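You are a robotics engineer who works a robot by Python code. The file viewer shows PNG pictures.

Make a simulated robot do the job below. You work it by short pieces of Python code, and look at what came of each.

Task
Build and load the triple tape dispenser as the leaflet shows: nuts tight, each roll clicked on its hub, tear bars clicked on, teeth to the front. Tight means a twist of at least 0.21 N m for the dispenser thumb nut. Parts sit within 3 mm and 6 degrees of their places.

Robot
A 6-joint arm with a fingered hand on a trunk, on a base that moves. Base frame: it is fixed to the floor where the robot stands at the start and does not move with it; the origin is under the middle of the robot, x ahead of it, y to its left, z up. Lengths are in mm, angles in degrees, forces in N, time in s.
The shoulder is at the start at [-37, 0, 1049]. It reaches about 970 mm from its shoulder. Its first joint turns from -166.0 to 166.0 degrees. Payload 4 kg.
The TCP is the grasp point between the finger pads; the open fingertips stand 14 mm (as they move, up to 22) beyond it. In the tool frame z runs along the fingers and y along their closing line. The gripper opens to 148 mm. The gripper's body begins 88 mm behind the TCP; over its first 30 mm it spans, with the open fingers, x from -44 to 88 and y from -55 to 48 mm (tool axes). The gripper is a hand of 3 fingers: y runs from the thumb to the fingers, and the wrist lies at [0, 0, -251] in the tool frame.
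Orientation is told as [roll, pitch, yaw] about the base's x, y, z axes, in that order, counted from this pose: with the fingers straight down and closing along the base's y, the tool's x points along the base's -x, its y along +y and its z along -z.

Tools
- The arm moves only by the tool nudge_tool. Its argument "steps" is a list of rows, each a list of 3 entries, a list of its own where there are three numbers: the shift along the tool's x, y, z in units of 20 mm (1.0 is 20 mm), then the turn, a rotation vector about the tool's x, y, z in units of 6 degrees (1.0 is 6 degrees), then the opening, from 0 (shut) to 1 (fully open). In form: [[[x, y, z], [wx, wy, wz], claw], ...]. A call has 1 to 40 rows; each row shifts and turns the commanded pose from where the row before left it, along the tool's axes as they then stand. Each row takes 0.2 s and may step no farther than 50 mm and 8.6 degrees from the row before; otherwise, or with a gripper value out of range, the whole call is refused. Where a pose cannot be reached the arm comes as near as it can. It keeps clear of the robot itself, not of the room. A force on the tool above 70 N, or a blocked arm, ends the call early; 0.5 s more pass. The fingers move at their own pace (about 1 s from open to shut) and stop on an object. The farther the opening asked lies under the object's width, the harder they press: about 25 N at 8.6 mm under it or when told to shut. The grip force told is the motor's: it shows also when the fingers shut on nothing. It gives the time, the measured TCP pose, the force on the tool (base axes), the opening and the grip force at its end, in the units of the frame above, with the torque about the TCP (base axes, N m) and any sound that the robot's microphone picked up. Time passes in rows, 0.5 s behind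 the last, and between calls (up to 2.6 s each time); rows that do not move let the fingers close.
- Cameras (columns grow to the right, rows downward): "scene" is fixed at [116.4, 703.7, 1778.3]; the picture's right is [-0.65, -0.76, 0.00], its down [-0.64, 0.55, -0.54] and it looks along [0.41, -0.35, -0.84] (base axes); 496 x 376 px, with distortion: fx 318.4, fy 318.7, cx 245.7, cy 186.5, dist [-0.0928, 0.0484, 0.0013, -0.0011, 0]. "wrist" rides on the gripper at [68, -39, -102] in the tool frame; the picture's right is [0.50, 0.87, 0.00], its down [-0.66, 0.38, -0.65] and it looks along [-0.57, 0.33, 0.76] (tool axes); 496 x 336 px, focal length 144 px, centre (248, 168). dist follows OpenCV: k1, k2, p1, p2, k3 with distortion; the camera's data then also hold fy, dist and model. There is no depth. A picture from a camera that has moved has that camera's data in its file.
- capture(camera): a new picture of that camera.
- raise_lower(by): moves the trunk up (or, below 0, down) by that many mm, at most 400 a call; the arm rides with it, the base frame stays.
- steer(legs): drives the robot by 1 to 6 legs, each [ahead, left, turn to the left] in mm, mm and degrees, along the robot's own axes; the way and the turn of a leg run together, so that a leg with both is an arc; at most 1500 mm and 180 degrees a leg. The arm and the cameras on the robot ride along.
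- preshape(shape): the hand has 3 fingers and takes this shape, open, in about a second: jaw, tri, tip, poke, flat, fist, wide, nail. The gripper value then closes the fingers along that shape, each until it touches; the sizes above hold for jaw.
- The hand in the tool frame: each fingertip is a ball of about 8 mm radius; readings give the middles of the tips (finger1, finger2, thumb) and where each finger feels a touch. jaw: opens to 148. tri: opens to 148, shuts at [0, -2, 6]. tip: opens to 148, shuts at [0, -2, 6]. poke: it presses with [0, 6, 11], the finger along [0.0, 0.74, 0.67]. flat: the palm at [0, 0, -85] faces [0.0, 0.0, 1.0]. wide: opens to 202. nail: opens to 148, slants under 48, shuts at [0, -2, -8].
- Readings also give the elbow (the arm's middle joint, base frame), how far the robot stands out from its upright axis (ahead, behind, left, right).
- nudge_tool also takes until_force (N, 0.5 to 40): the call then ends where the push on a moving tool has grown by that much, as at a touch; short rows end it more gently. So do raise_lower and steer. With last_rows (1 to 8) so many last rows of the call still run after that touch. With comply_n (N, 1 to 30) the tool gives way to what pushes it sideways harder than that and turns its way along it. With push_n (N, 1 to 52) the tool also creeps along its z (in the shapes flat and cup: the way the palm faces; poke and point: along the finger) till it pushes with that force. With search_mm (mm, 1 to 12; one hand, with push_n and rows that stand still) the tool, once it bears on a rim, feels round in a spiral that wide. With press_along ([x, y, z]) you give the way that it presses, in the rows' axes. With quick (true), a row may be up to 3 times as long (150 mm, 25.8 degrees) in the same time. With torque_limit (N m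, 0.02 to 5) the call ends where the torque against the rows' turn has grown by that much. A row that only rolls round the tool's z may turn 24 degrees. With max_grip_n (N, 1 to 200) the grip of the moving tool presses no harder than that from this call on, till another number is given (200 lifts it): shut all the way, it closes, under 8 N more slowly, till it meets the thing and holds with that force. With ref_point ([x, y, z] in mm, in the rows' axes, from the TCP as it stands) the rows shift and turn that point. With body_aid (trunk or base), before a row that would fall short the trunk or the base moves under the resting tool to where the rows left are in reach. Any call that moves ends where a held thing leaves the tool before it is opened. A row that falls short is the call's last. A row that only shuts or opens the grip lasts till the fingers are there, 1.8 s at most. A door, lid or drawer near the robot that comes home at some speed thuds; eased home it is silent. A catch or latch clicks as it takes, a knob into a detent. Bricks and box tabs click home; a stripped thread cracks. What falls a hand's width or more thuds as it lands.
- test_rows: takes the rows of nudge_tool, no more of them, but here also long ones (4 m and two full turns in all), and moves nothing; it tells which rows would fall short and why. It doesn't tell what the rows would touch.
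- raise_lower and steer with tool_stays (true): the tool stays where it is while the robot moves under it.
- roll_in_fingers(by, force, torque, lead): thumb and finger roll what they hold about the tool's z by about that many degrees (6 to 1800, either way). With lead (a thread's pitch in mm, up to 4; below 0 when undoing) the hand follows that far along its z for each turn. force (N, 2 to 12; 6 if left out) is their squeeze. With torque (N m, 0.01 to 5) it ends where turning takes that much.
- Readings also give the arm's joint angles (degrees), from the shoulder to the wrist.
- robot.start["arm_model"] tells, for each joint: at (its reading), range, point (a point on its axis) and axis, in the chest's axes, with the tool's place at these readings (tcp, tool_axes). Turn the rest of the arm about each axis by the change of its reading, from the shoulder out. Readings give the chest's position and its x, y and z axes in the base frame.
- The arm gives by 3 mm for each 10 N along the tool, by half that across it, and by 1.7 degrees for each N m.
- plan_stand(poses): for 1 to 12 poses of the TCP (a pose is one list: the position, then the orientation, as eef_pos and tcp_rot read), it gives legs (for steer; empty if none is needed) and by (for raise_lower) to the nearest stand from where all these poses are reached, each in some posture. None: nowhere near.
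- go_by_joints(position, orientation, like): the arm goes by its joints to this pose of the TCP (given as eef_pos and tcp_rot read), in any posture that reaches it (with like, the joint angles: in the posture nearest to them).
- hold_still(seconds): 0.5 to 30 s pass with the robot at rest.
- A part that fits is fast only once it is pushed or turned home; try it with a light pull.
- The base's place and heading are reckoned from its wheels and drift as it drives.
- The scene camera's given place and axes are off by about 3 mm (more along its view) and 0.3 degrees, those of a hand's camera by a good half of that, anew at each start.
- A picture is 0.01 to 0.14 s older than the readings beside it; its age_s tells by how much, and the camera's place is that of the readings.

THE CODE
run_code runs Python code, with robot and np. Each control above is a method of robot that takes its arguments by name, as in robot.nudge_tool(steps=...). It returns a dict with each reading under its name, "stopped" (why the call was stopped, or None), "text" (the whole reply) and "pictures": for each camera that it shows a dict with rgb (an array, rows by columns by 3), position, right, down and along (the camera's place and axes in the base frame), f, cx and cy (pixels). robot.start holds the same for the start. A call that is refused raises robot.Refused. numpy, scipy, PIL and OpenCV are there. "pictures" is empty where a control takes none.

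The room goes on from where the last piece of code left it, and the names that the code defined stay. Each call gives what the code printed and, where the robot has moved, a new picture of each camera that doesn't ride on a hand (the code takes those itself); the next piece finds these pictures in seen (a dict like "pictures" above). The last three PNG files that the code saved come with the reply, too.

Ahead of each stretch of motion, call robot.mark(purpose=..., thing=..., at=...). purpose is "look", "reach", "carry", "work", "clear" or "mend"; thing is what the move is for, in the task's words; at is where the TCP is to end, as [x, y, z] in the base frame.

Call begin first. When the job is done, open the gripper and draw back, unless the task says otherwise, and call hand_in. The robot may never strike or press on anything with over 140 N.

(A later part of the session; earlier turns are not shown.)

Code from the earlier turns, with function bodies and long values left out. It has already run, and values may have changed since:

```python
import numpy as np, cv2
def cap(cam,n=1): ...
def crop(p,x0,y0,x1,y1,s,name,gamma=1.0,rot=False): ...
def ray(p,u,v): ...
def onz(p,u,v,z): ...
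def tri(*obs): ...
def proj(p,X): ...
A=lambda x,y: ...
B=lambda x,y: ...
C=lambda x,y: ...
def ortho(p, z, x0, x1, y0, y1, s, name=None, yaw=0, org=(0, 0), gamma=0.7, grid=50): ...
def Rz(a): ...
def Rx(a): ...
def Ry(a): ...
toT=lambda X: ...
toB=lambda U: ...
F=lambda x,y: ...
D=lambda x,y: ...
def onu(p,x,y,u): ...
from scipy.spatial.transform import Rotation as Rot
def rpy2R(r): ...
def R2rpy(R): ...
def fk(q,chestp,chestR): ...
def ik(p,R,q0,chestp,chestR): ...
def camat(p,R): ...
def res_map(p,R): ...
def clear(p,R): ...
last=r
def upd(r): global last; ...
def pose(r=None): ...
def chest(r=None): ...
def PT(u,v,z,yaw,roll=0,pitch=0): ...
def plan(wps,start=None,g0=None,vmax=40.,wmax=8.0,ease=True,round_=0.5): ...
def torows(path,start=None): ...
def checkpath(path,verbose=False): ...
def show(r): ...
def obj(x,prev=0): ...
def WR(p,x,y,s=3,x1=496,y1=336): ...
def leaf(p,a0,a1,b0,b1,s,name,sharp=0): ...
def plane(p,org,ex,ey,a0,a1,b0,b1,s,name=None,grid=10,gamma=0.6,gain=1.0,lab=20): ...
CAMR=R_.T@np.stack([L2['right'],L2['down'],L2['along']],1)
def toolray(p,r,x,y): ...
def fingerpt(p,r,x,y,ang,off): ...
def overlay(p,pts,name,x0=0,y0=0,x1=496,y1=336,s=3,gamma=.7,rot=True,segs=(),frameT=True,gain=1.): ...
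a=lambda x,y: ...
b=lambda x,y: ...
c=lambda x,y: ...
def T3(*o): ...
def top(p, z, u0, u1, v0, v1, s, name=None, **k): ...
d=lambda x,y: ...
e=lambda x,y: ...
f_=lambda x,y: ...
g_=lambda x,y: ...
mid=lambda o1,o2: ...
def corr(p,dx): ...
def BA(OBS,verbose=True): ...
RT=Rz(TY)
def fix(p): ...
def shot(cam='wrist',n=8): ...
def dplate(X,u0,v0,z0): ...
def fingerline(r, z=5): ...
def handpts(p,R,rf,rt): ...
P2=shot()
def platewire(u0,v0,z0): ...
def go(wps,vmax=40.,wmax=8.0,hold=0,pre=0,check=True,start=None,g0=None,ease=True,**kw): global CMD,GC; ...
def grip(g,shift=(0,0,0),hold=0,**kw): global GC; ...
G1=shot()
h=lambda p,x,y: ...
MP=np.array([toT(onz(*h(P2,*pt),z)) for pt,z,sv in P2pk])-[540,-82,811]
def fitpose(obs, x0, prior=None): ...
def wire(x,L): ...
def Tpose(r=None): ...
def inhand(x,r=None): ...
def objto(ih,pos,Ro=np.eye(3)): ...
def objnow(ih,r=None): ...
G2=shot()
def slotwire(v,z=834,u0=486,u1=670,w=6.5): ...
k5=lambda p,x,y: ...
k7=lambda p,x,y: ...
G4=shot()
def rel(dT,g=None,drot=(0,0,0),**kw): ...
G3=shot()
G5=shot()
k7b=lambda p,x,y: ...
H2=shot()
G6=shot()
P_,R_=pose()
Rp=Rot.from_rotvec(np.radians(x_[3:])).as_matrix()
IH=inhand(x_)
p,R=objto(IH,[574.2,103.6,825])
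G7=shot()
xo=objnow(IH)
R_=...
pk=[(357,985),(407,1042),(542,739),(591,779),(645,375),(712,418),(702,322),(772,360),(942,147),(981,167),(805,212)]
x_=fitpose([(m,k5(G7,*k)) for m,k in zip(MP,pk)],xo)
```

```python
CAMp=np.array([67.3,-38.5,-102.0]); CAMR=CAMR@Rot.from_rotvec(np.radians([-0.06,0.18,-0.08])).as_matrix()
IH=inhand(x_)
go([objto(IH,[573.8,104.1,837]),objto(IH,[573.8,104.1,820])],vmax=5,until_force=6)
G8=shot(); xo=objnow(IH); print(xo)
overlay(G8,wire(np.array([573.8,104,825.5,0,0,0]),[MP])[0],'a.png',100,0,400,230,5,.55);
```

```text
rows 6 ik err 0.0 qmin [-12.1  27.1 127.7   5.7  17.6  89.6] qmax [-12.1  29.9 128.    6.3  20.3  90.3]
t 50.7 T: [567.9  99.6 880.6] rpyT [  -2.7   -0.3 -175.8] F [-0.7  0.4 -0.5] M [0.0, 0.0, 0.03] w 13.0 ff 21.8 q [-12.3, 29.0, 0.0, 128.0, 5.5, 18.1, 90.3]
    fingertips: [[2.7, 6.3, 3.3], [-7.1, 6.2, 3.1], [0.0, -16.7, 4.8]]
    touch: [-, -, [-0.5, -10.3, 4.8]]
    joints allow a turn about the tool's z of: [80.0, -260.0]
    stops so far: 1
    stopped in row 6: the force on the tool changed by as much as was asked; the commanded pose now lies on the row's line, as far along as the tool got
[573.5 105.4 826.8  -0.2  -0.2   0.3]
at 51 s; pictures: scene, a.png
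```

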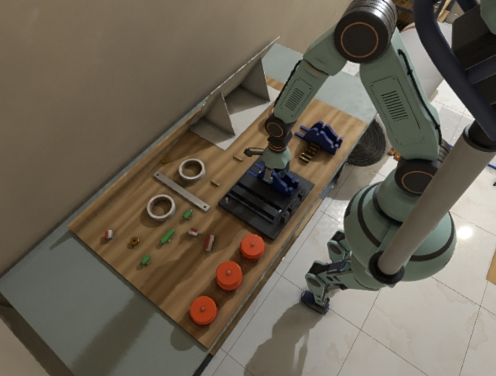

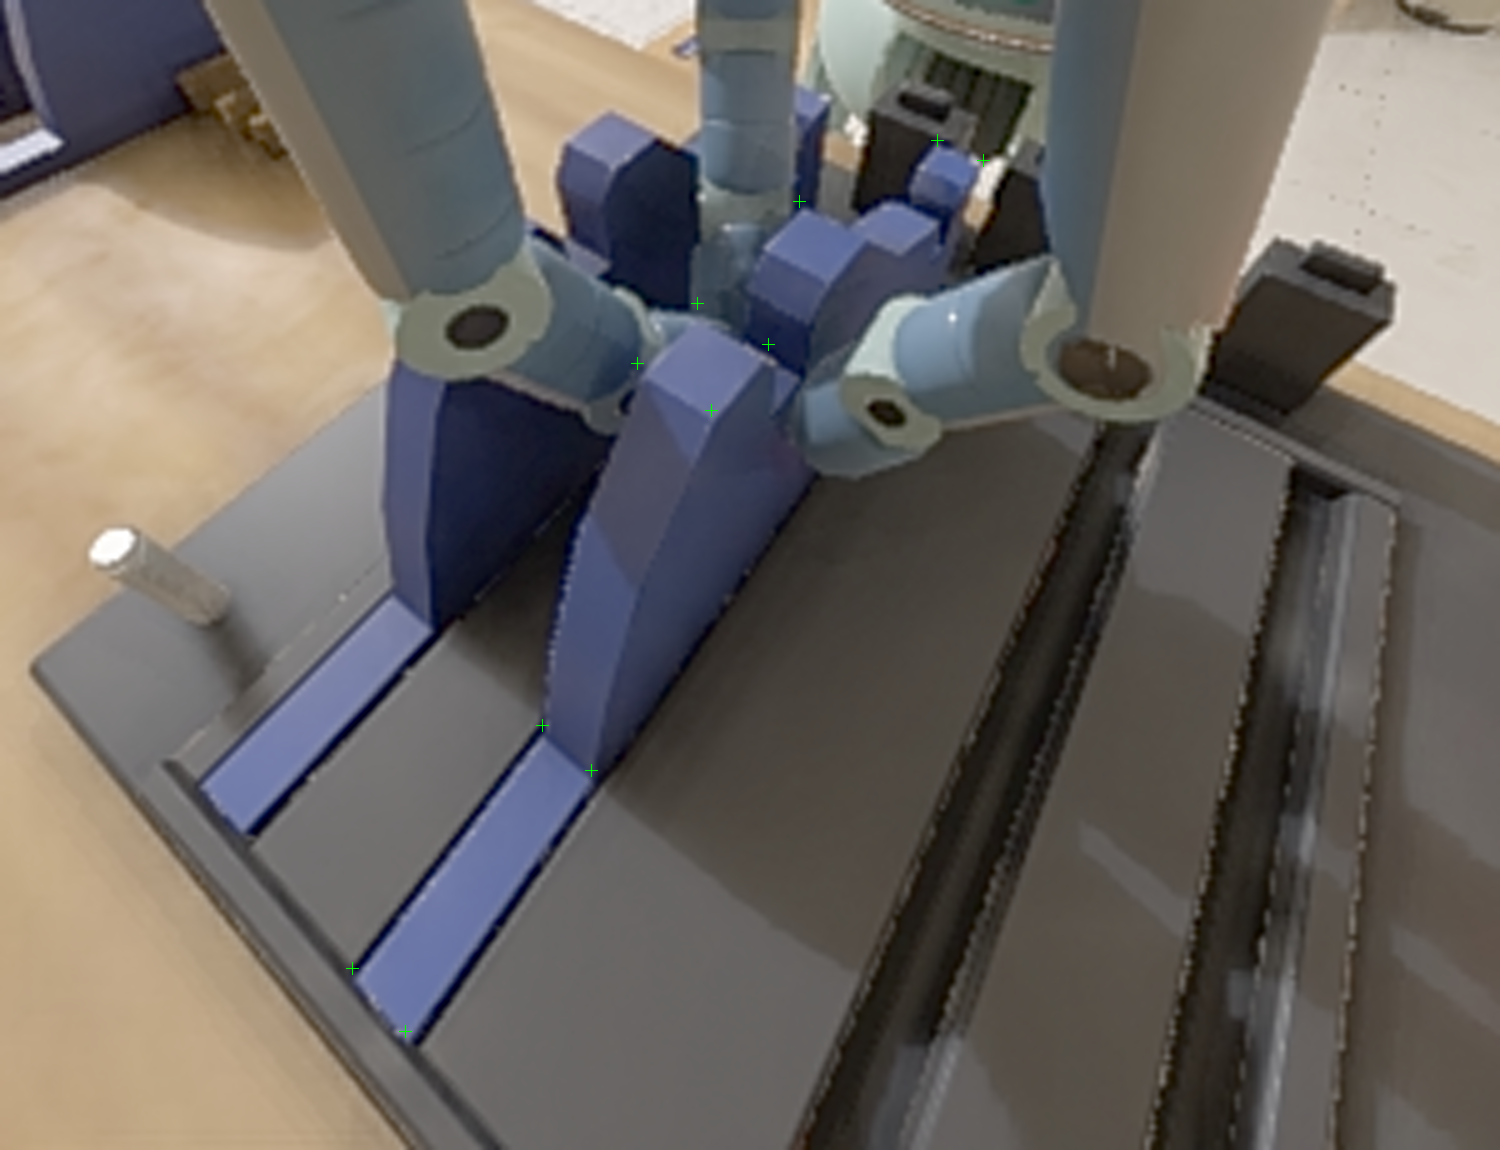

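```python
robot.mark(purpose='clear',thing='side plate',at=list(toB([568,100,930])))
r=grip(29/148,(0,1,0),hold=1)
if 'touch' not in r['text']:
    robot.mark(purpose='reach',thing='side plate',at=list(toB([531,-176,868])))
    go([rel([0,0,48]),PT(556,0,945,-180)+(32/148,),PT(540,-140,935,-180),PT(531,-176.3,910,-180)],vmax=35)
    H3=shot()
    overlay(H3,wire(np.array([540,-171.3,811,0,0,0]),[MP])[0],'a.png',0,0,400,230,4,.55);
```

```text
t 51.8 T: [567.7  99.1 879.8] rpyT [  -2.7   -0.3 -175.8] F [-0.   0.4  0.4] M [-0.02, -0.01, -0.01] w 29.5 ff 0.0 q [-12.4, 28.9, 0.0, 128.1, 5.5, 18.0, 90.5]
    mean force: [0.19, 0.01, 0.36]
    fingertips: [[18.9, 12.7, 5.9], [-18.2, 11.0, 5.0], [-0.3, -22.9, 5.4]]
    joints allow a turn about the tool's z of: [80.0, -260.0]
    stops so far: 1
rows 11 ik err 0.0 qmin [-12.6  17.3 126.7   0.3  21.5  54.2] qmax [ 27.8  25.5 131.5   6.   26.3  93.2]
t 54.4 T: [ 531.2 -176.1  911.3] rpyT [ -0.5  -0.3 179.9] F [-0.9  0.1 -0.5] M [-0.01, 0.01, 0.01] w 32.1 ff 0.1 q [28.0, 25.7, 0.0, 126.3, 6.4, 24.0, 53.8]
    fingertips: [[20.9, 12.1, 6.6], [-20.6, 12.6, 5.5], [-0.3, -23.5, 6.3]]
    joints allow a turn about the tool's z of: [120.0, -220.0]
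    stops so far: 1
at 54 s; pictures: scene, a.png
```

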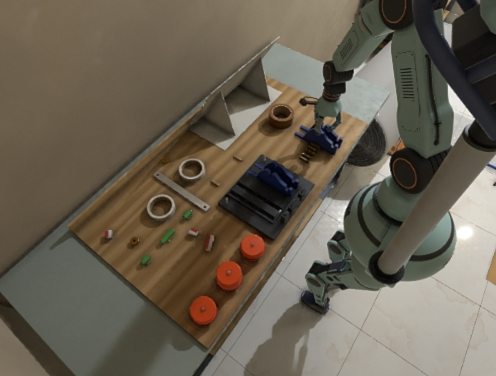

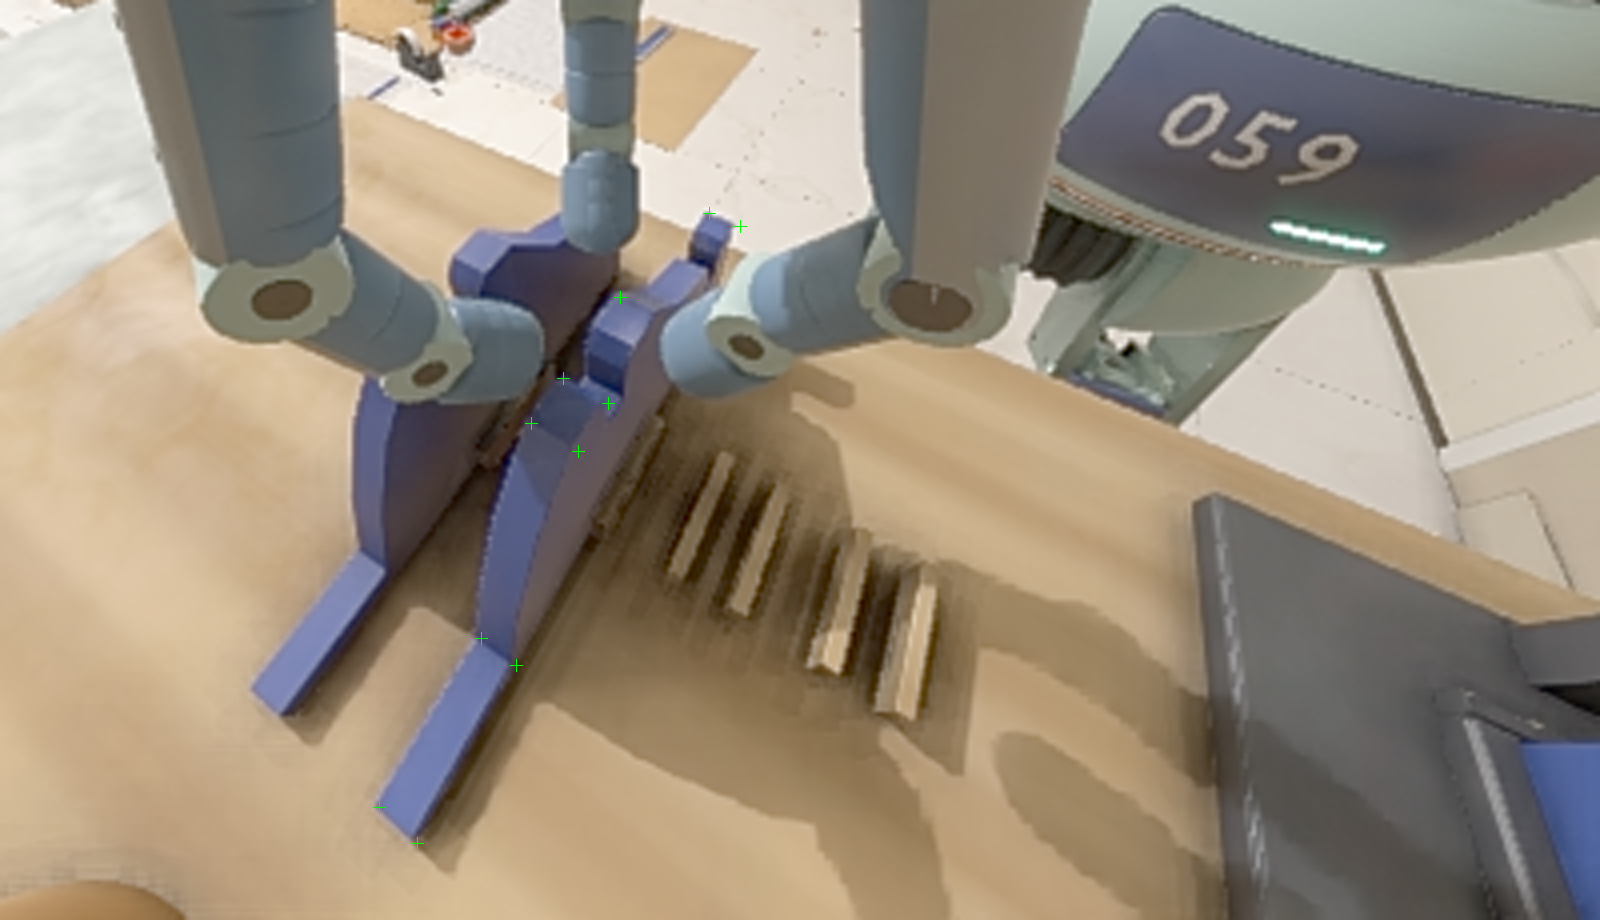

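```python
go([PT(531,-177,885,-180),PT(531,-176.8,868,-180)],vmax=18)
r=grip(0,hold=3)
if r['finger_force']>15 and r['gripper_width']>8:
    robot.mark(purpose='carry',thing='side plate',at=list(toB([567,163,880])))
    go([rel([0,2,40]),PT(540,-120,968,-180),PT(556,20,984,-180),PT(564,125,982,-180),PT(567,163,950,-178),PT(567,163,908,-177,-2)],vmax=36)
    G6=shot(); crop(G6,100,0,400,230,5,'a.png',.55,True)
    top(G6,834,470,690,30,260,6,'b.png',gamma=.45,grid=10,lab=10);
```

```text
rows 4 ik err 0.0 qmin [ 27.6  26.6 126.3   6.6  17.6  52.5] qmax [ 27.9  31.7 126.5   7.9  23.   53.6]
t 55.6 T: [ 529.8 -175.4  866. ] rpyT [   0.4    0.3 -180. ] F [-0.2  0.3  0.2] M [0.03, 0.04, 0.03] w 32.1 ff 0.0 q [27.4, 31.9, 0.0, 126.6, 7.1, 16.7, 53.4]
    fingertips: [[20.9, 12.1, 6.6], [-20.6, 12.6, 5.5], [-0.3, -23.5, 6.3]]
    joints allow a turn about the tool's z of: [120.0, -220.0]
    stops so far: 1
t 57.3 T: [ 530.1 -175.3  865.7] rpyT [   0.4    0.3 -180. ] F [-0.3 -0.   0.1] M [-0.03, 0.01, -0.01] w 14.0 ff 22.3 q [27.4, 31.9, 0.0, 126.6, 7.2, 16.6, 53.4]
    mean force: [-0.23, -0.18, 0.49]
    fingertips: [[6.8, 5.7, 2.5], [-4.5, 6.3, 5.5], [-0.1, -16.3, 4.4]]
    touch: [-, [-1.4, 2.7, 5.2], [0.1, -11.6, 4.6]]
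    joints allow a turn about the tool's z of: [120.0, -220.0]
    stops so far: 1
rows 14 ik err 0.0 qmin [-23.3  11.7 124.6  -3.9  19.2  53.9] qmax [ 27.4  28.7 130.8   6.6  34.1 112.5]
t 60.6 T: [566.8 163.3 909.5] rpyT [  -1.9    0.  -176.8] F [ 0.5 -0.2 -1.1] M [0.01, -0.03, -0.01] w 14.1 ff 22.5 q [-22.1, 26.1, 0.0, 125.3, -0.1, 23.4, 106.4]
    fingertips: [[5.7, 6.1, 2.0], [-4.5, 6.3, 5.5], [-0.1, -16.3, 4.4]]
    touch: [-, [-2.3, 2.6, 5.0], [0.0, -11.8, 5.6]]
    joints allow a turn about the tool's z of: [60.0, -280.0]
    stops so far: 1
at 61 s; pictures: scene, a.png, b.png
```

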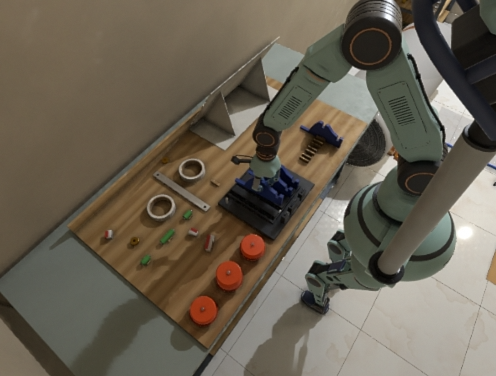

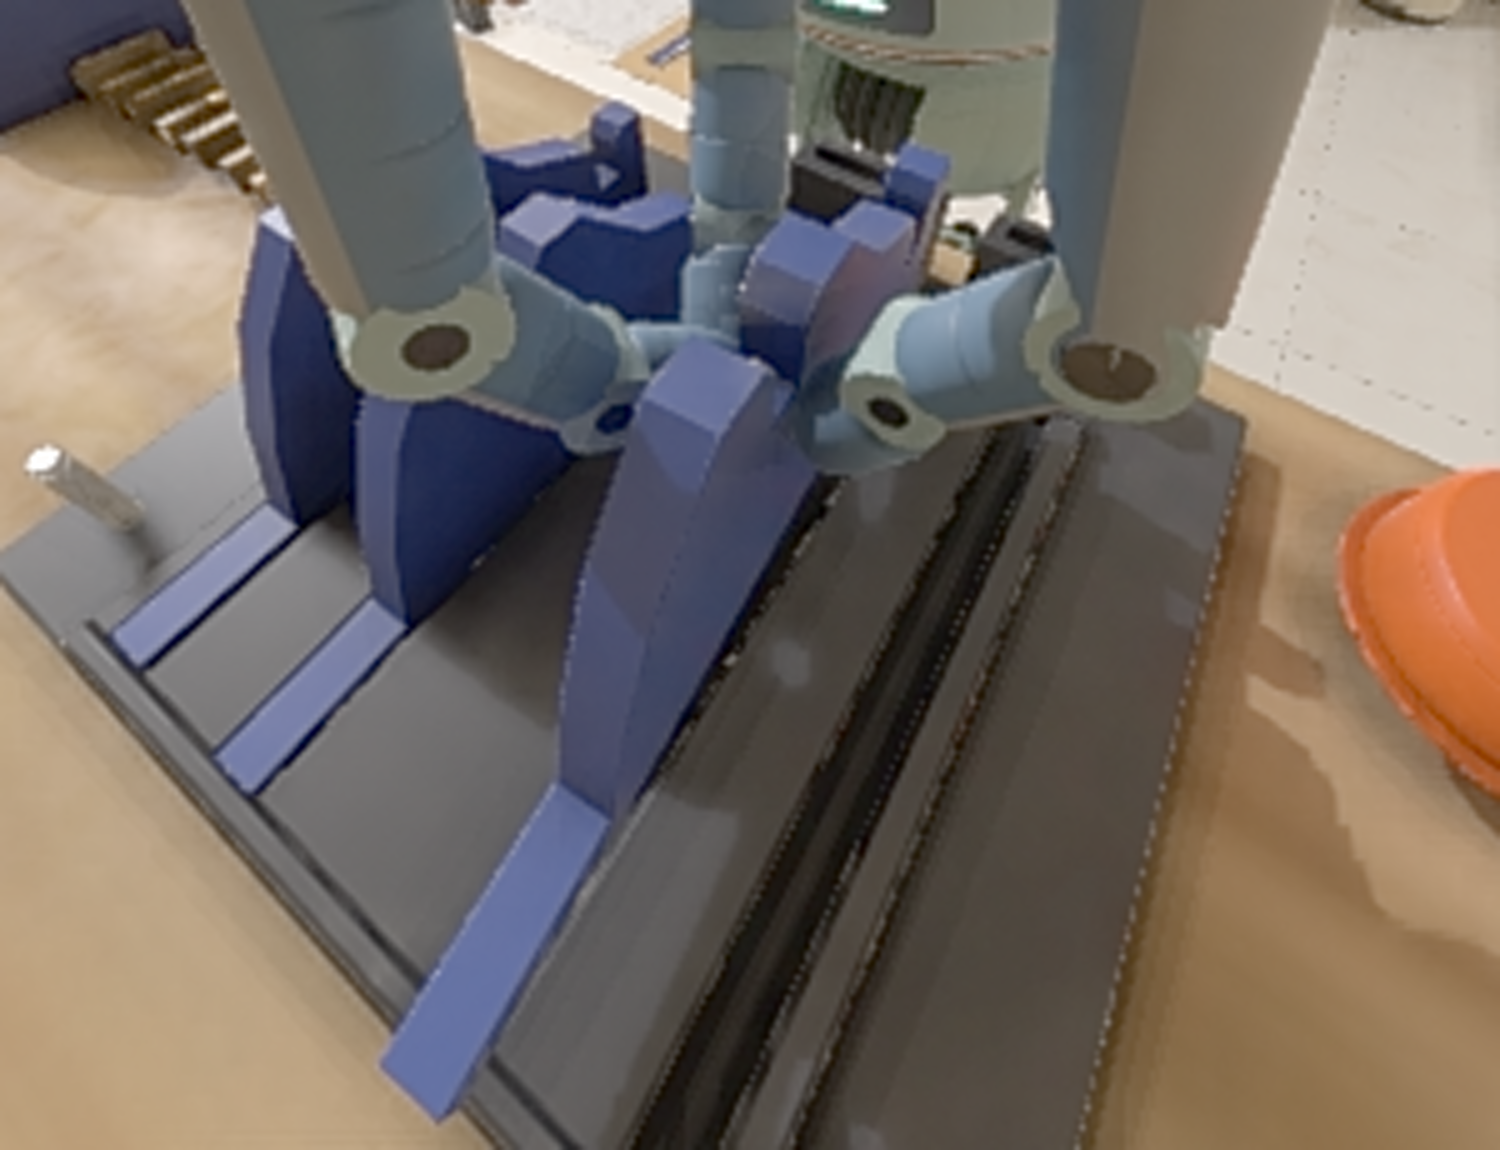

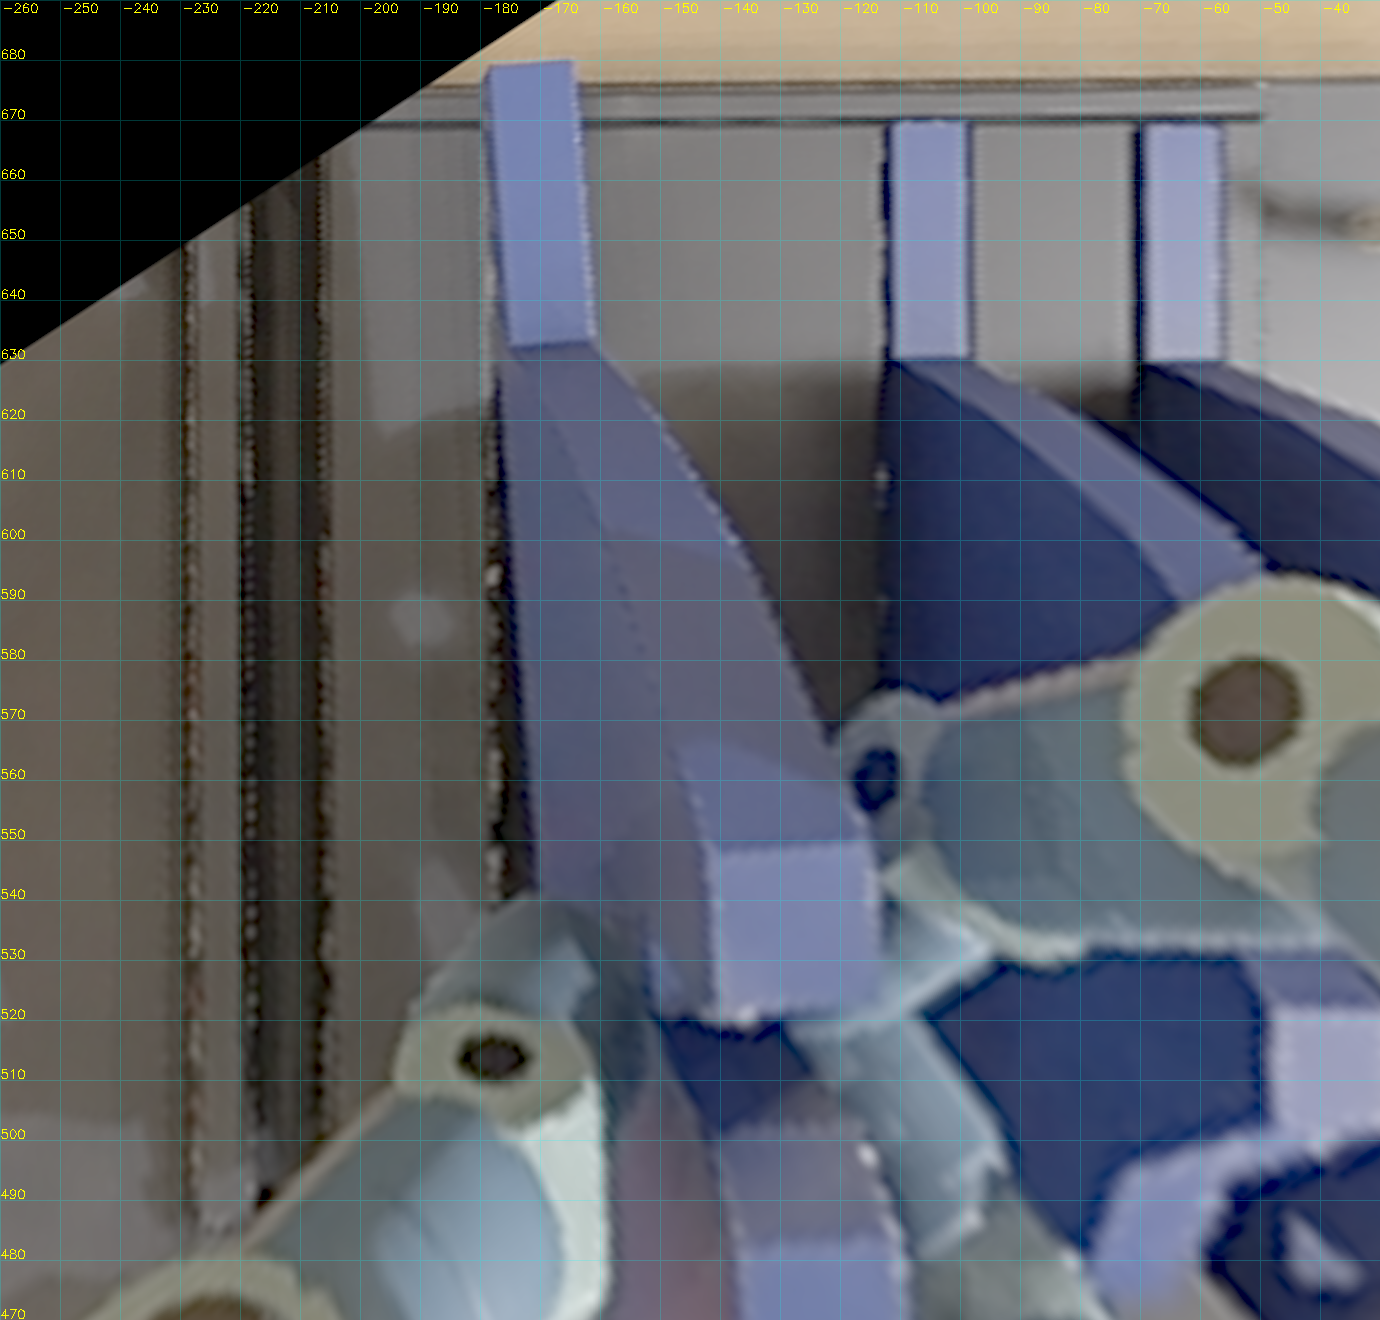

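```python
pk=[(381,1070),(441,1123),(558,783),(610,820),(645,397),(718,435),(697,335),(767,370),(905,142),(948,158),(795,212)]
x_=fitpose([(m,k5(G6,*k)) for m,k in zip(MP,pk)],[575,169,853,0,0,0])
IH=inhand(x_); p,R=objto(IH,[575,170.7,825]); print(toT(p),R2rpy(RT.T@R))
go([objto(IH,[574.9,170.7,841]),objto(IH,[574.9,170.7,837]),objto(IH,[574.9,170.7,819])],vmax=5,wmax=1.5,until_force=6)
G8=shot(); xo=objnow(IH); print(xo)
overlay(G8,wire(np.array([574.9,170.7,825.5,0,0,0]),[MP])[0],'a.png',100,0,400,230,5,.55);
```

```text
fit [577.23, 169.82, 856.01, -0.34, -0.78, 4.73] sd [0.08, 0.19, 0.19, 0.16, 0.1, 0.11] rms 0.8
[564.7 164.7 878.6] [ -2.3  -0.8 178.5]
rows 9 ik err 0.0 qmin [-22.3  26.2 125.1  -0.1  18.7 107.3] qmax [-22.   31.3 125.5   1.4  23.1 109.9]
t 62.8 T: [565.1 163.7 882.4] rpyT [ -2.4  -0.9 178.3] F [0.1 0.7 0.5] M [0.03, 0.0, 0.01] w 14.1 ff 21.9 q [-21.7, 30.0, 0.0, 125.1, 2.1, 20.2, 108.8]
    fingertips: [[5.7, 6.1, 2.0], [-4.4, 5.2, 4.7], [-0.1, -16.3, 4.4]]
    touch: [-, [-1.6, 2.1, 5.0], [0.2, -11.8, 4.9]]
    joints allow a turn about the tool's z of: [60.0, -280.0]
    stops so far: 1
    stopped in row 8: the force on the tool changed by as much as was asked; the commanded pose now lies on the row's line, as far along as the tool got
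[575.3 169.8 828.8   0.2   0.1  -0.2]
at 63 s; pictures: scene, a.png
```

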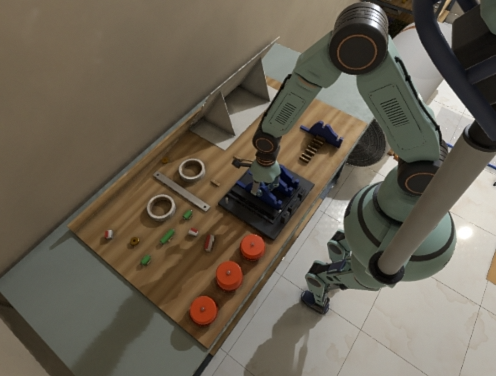

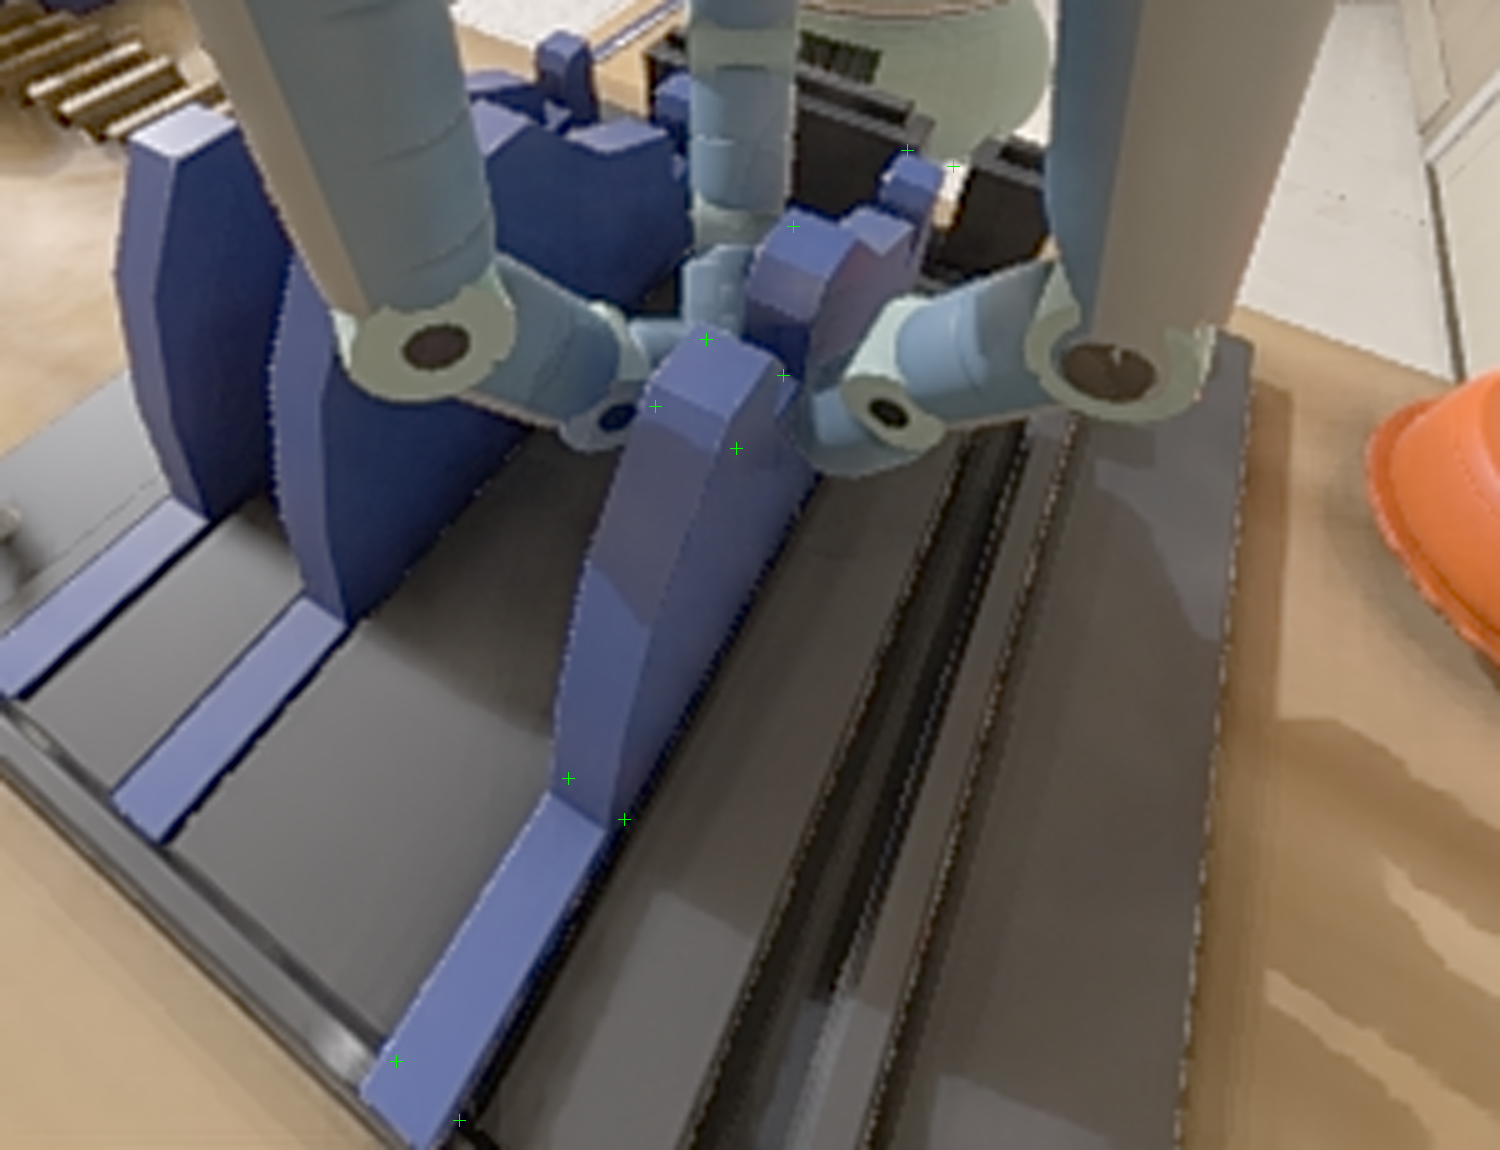

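```python
pk=[(360,1097),(420,1152),(551,790),(607,828),(650,387),(727,422),(707,323),(778,362),(903,152),(943,168),(793,205)]
x_=fitpose([(m,k5(G8,*k)) for m,k in zip(MP,pk)],[575,169,830,0,0,0])
Rp=Rot.from_rotvec(np.radians(x_[3:])); print('tail bottom',x_[:3]+Rp.apply([94.45,0,0]),'front bottom',x_[:3]+Rp.apply([-87,0,0]))
print('tail2',[toT(onz(*k5(G8,*k),834)) for k in [(112,797),(158,843)]])
top(G8,834,600,690,90,230,10,'b.png',gamma=.45,grid=5,lab=10);
```

```text
fit [578.09, 169.74, 828.88, -0.15, -2.33, 0.14] sd [0.07, 0.19, 0.19, 0.16, 0.11, 0.11] rms 0.75
tail bottom [672.5 170.  832.7] front bottom [491.2 169.5 825.3]
tail2 [array([669.1,  99.9, 834. ]), array([669.4, 112.4, 834. ])]
at 63 s; pictures: b.png
```

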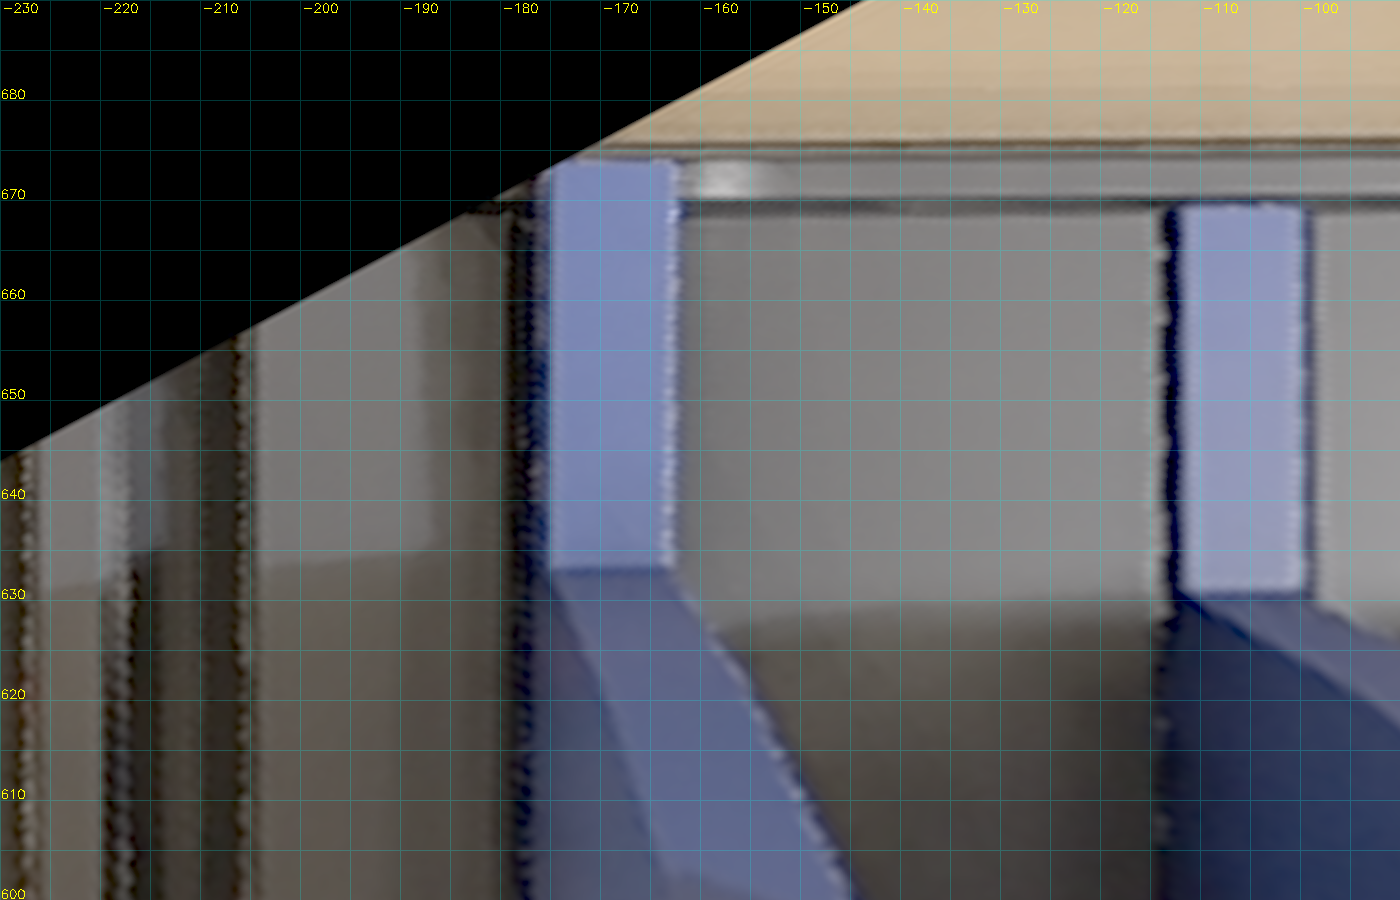

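```python
IH=inhand(x_)
go([objto(IH,[574.4,170.6,829.3],Rp.as_matrix()),objto(IH,[574.4,170.6,826]),objto(IH,[574.4,170.6,820])],vmax=2.5,wmax=1,until_force=6)
G8=shot(); xo=objnow(IH); print(xo)
overlay(G8,wire(np.array([574.9,170.7,825.5,0,0,0]),[MP])[0],'a.png',100,0,400,230,5,.55);
```

```text
rows 8 ik err 0.0 qmin [-22.1  29.6 123.5   1.9  19.9 106.8] qmax [-21.4  31.7 125.8   4.2  22.9 109.5]
t 64.9 T: [564.7 164.2 878.6] rpyT [ -2.4  -3.3 178.2] F [ 0.1 -0.5  0. ] M [-0.01, -0.02, 0.08] w 14.4 ff 22.4 q [-21.2, 31.1, 0.0, 123.5, 4.3, 22.8, 106.5]
    fingertips: [[5.7, 6.1, 2.0], [-4.4, 5.2, 4.7], [-0.1, -16.3, 4.4]]
    touch: [-, [-2.8, 2.6, 6.4], [0.0, -11.7, 4.6]]
    joints allow a turn about the tool's z of: [60.0, -280.0]
    stops so far: 1
    stopped in row 8: the force on the tool changed by as much as was asked; the commanded pose now lies on the row's line, as far along as the tool got
[575.5 170.3 824.6  -0.1   0.1   0. ]
at 65 s; pictures: scene, a.png
```

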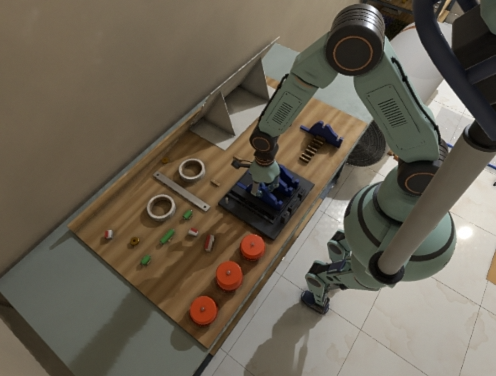

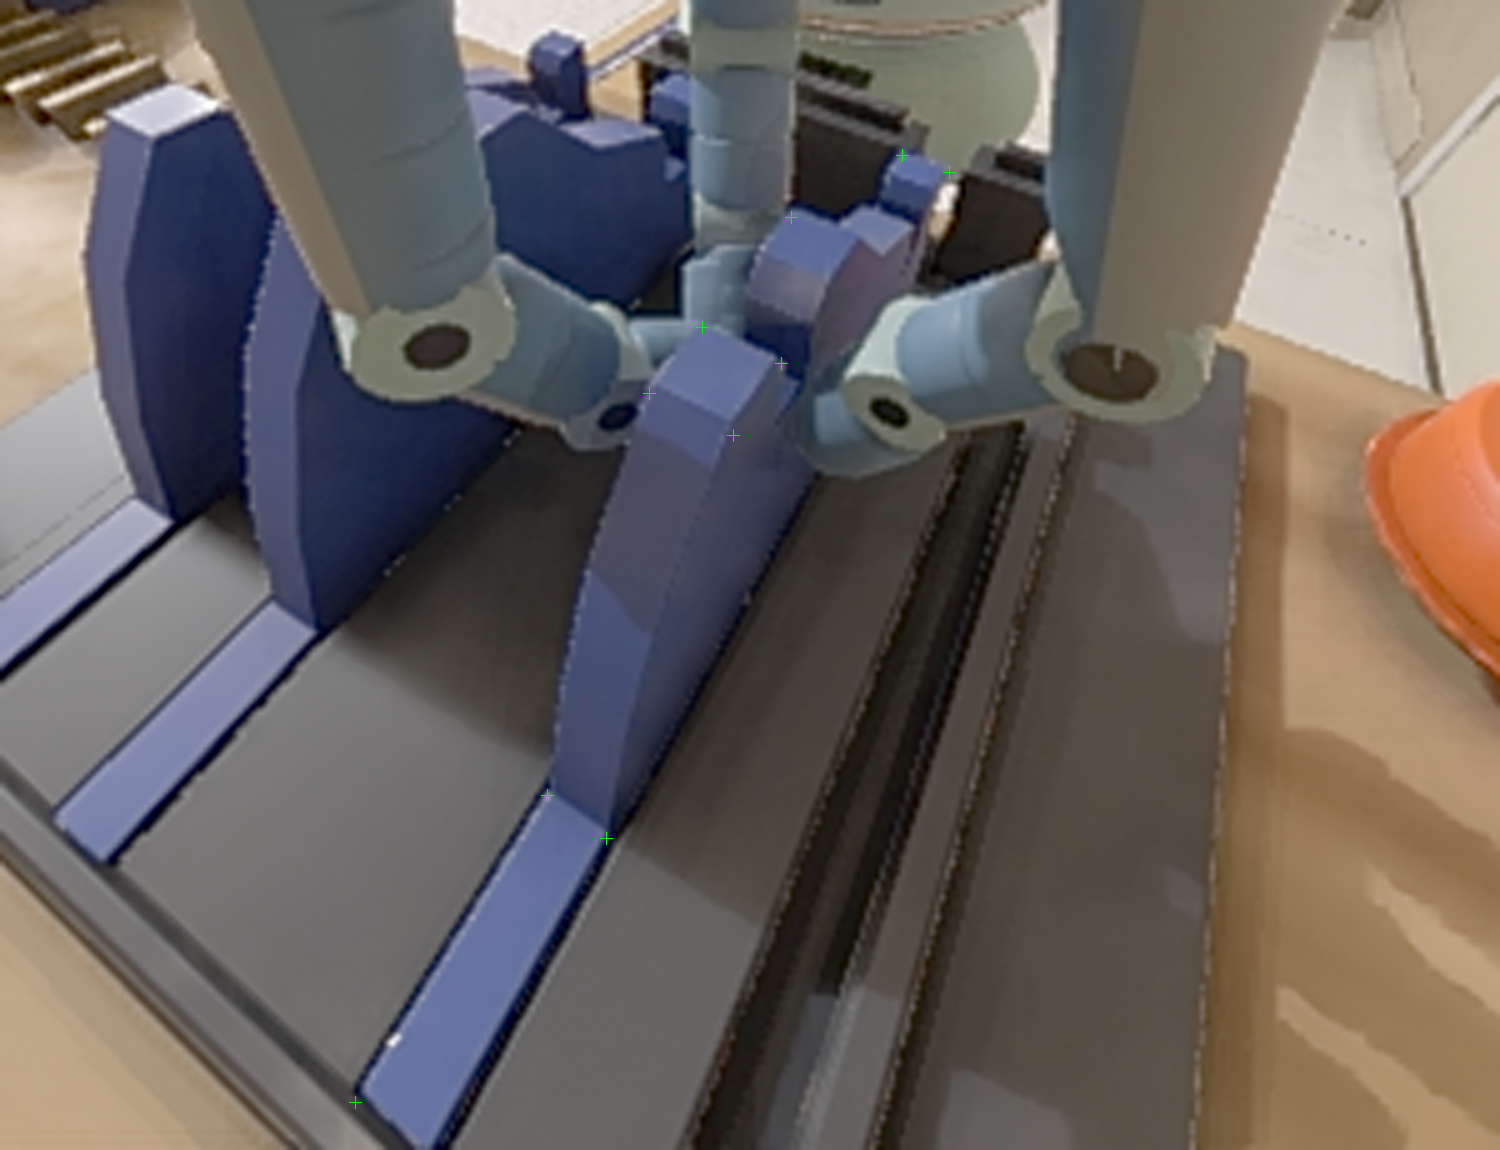

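```python
robot.mark(purpose='clear',thing='side plate',at=list(toB([565,164,930])))
r=grip(32/148,hold=1)
if 'touch' not in r['text']:
    robot.mark(purpose='reach',thing='side plate',at=list(toB([531,-221,868])))
    go([rel([0,0,48]),PT(556,60,946,-180),PT(540,-180,938,-180),PT(531,-221,910,-180)],vmax=40)
    H3=shot()
    overlay(H3,wire(np.array([540,-216,811,0,0,0]),[MP])[0],'a.png',0,0,400,230,4,.55);
```

```text
t 66.1 T: [564.7 164.3 878.7] rpyT [ -2.6  -3.3 178. ] F [0.4 0.  0. ] M [-0.02, 0.04, -0.01] w 31.9 ff 0.1 q [-21.2, 31.1, 0.0, 123.5, 4.5, 22.8, 106.4]
    mean force: [0.12, 0.13, 0.13]
    fingertips: [[20.0, 11.5, 5.2], [-20.9, 11.2, 6.3], [0.2, -24.1, 5.4]]
    joints allow a turn about the tool's z of: [60.0, -280.0]
    stops so far: 1
rows 13 ik err 0.0 qmin [-21.5  16.9 122.   -1.3  26.   48.7] qmax [ 33.2  27.7 132.    6.4  29.7 108.3]
t 69.1 T: [ 531.3 -222.1  911.2] rpyT [   0.1    0.  -179.9] F [ 0.6 -1.   0.5] M [-0.01, 0.01, -0.04] w 32.0 ff 0.2 q [33.2, 27.7, 0.0, 122.0, 6.2, 26.0, 48.6]
    fingertips: [[21.6, 12.7, 5.9], [-20.9, 11.2, 6.3], [0.2, -24.1, 5.4]]
    joints allow a turn about the tool's z of: [120.0, -220.0]
    stops so far: 1
at 69 s; pictures: scene, a.png
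```

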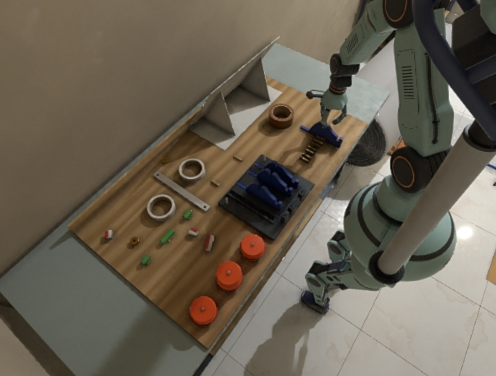

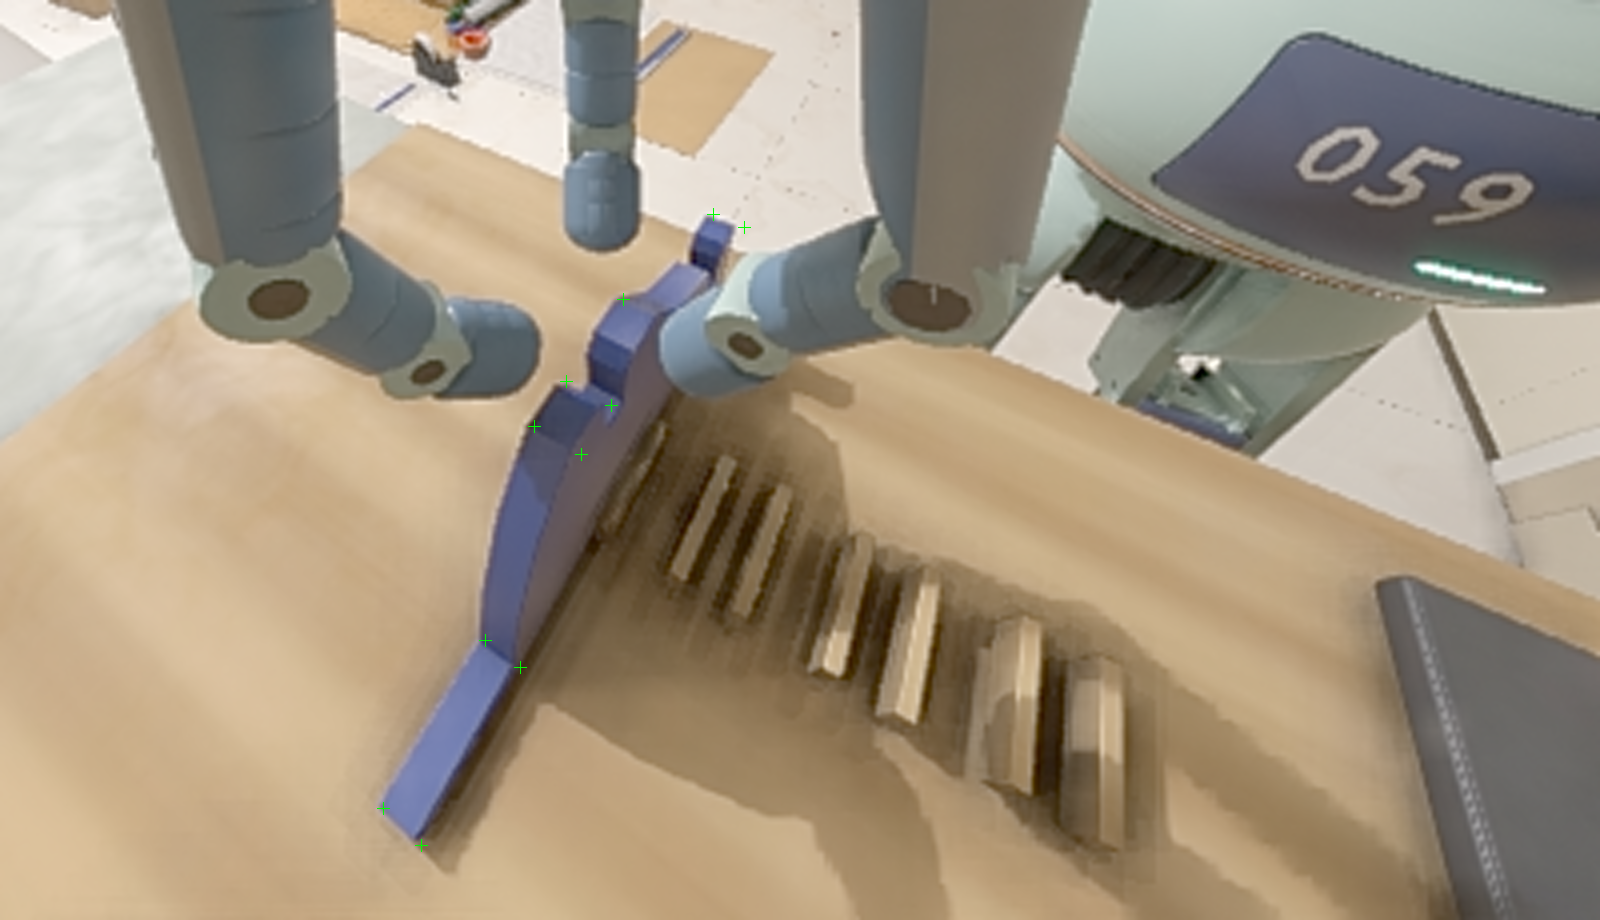

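```python
go([PT(531,-222.3,885,-180),PT(531,-222,868,-180)],vmax=18)
r=grip(0,hold=3)
if r['finger_force']>15 and r['gripper_width']>8:
    robot.mark(purpose='carry',thing='side plate',at=list(toB([566,205,880])))
    go([rel([0,2,40]),PT(540,-160,968,-180),PT(554,10,986,-180),PT(563,175,984,-180),PT(566,207,955,-180),PT(566,206,906,-180,-2)],vmax=38)
    G6=shot(); crop(G6,100,0,400,230,5,'a.png',.55,True)
    top(G6,834,470,690,60,290,6,'b.png',gamma=.45,grid=10,lab=10);
```

```text
rows 4 ik err 0.0 qmin [ 33.   28.7 121.5   6.5  20.6  47.2] qmax [ 33.2  33.7 121.9   8.   25.2  48.5]
t 70.4 T: [ 531.8 -221.8  867.4] rpyT [   0.3   -0.  -179.8] F [-0.8  0.2 -0.1] M [-0.01, 0.04, -0.03] w 32.0 ff 0.1 q [32.8, 33.8, 0.0, 121.7, 7.5, 20.2, 47.6]
    fingertips: [[21.6, 12.7, 5.9], [-20.9, 11.2, 6.3], [0.2, -24.1, 5.4]]
    joints allow a turn about the tool's z of: [120.0, -220.0]
    stops so far: 1
t 72.1 T: [ 531.6 -221.6  867.1] rpyT [   0.3   -0.  -179.8] F [ 0.1 -0.1  0.9] M [0.01, -0.02, 0.0] w 14.2 ff 22.0 q [32.8, 33.8, 0.0, 121.7, 7.5, 20.1, 47.6]
    mean force: [-0.01, -0.03, 0.32]
    fingertips: [[4.4, 5.4, 4.6], [-8.2, 5.4, 3.4], [-0.2, -17.7, 6.3]]
    touch: [[2.0, 2.6, 5.6], [-5.0, 2.4, 3.2], [0.6, -11.9, 5.0]]
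    joints allow a turn about the tool's z of: [120.0, -220.0]
    stops so far: 1
rows 16 ik err 0.0 qmin [-29.3  11.3 121.2  -4.6  23.   48.6] qmax [ 32.8  30.7 130.7   6.5  35.7 120.6]
t 75.8 T: [566.1 206.7 908.8] rpyT [ -2.   -0.1 179.6] F [-0.1  0.5 -1.4] M [0.01, -0.0, -0.01] w 14.4 ff 21.4 q [-27.8, 27.7, 0.0, 122.5, -1.4, 24.5, 116.8]
    fingertips: [[2.7, 4.9, 4.5], [-6.8, 4.2, 1.6], [0.2, -17.2, 4.9]]
    touch: [[1.1, 2.5, 5.1], -, [-0.2, -12.6, 5.4]]
    joints allow a turn about the tool's z of: [50.0, -290.0]
    stops so far: 1
at 76 s; pictures: scene, a.png, b.png
```

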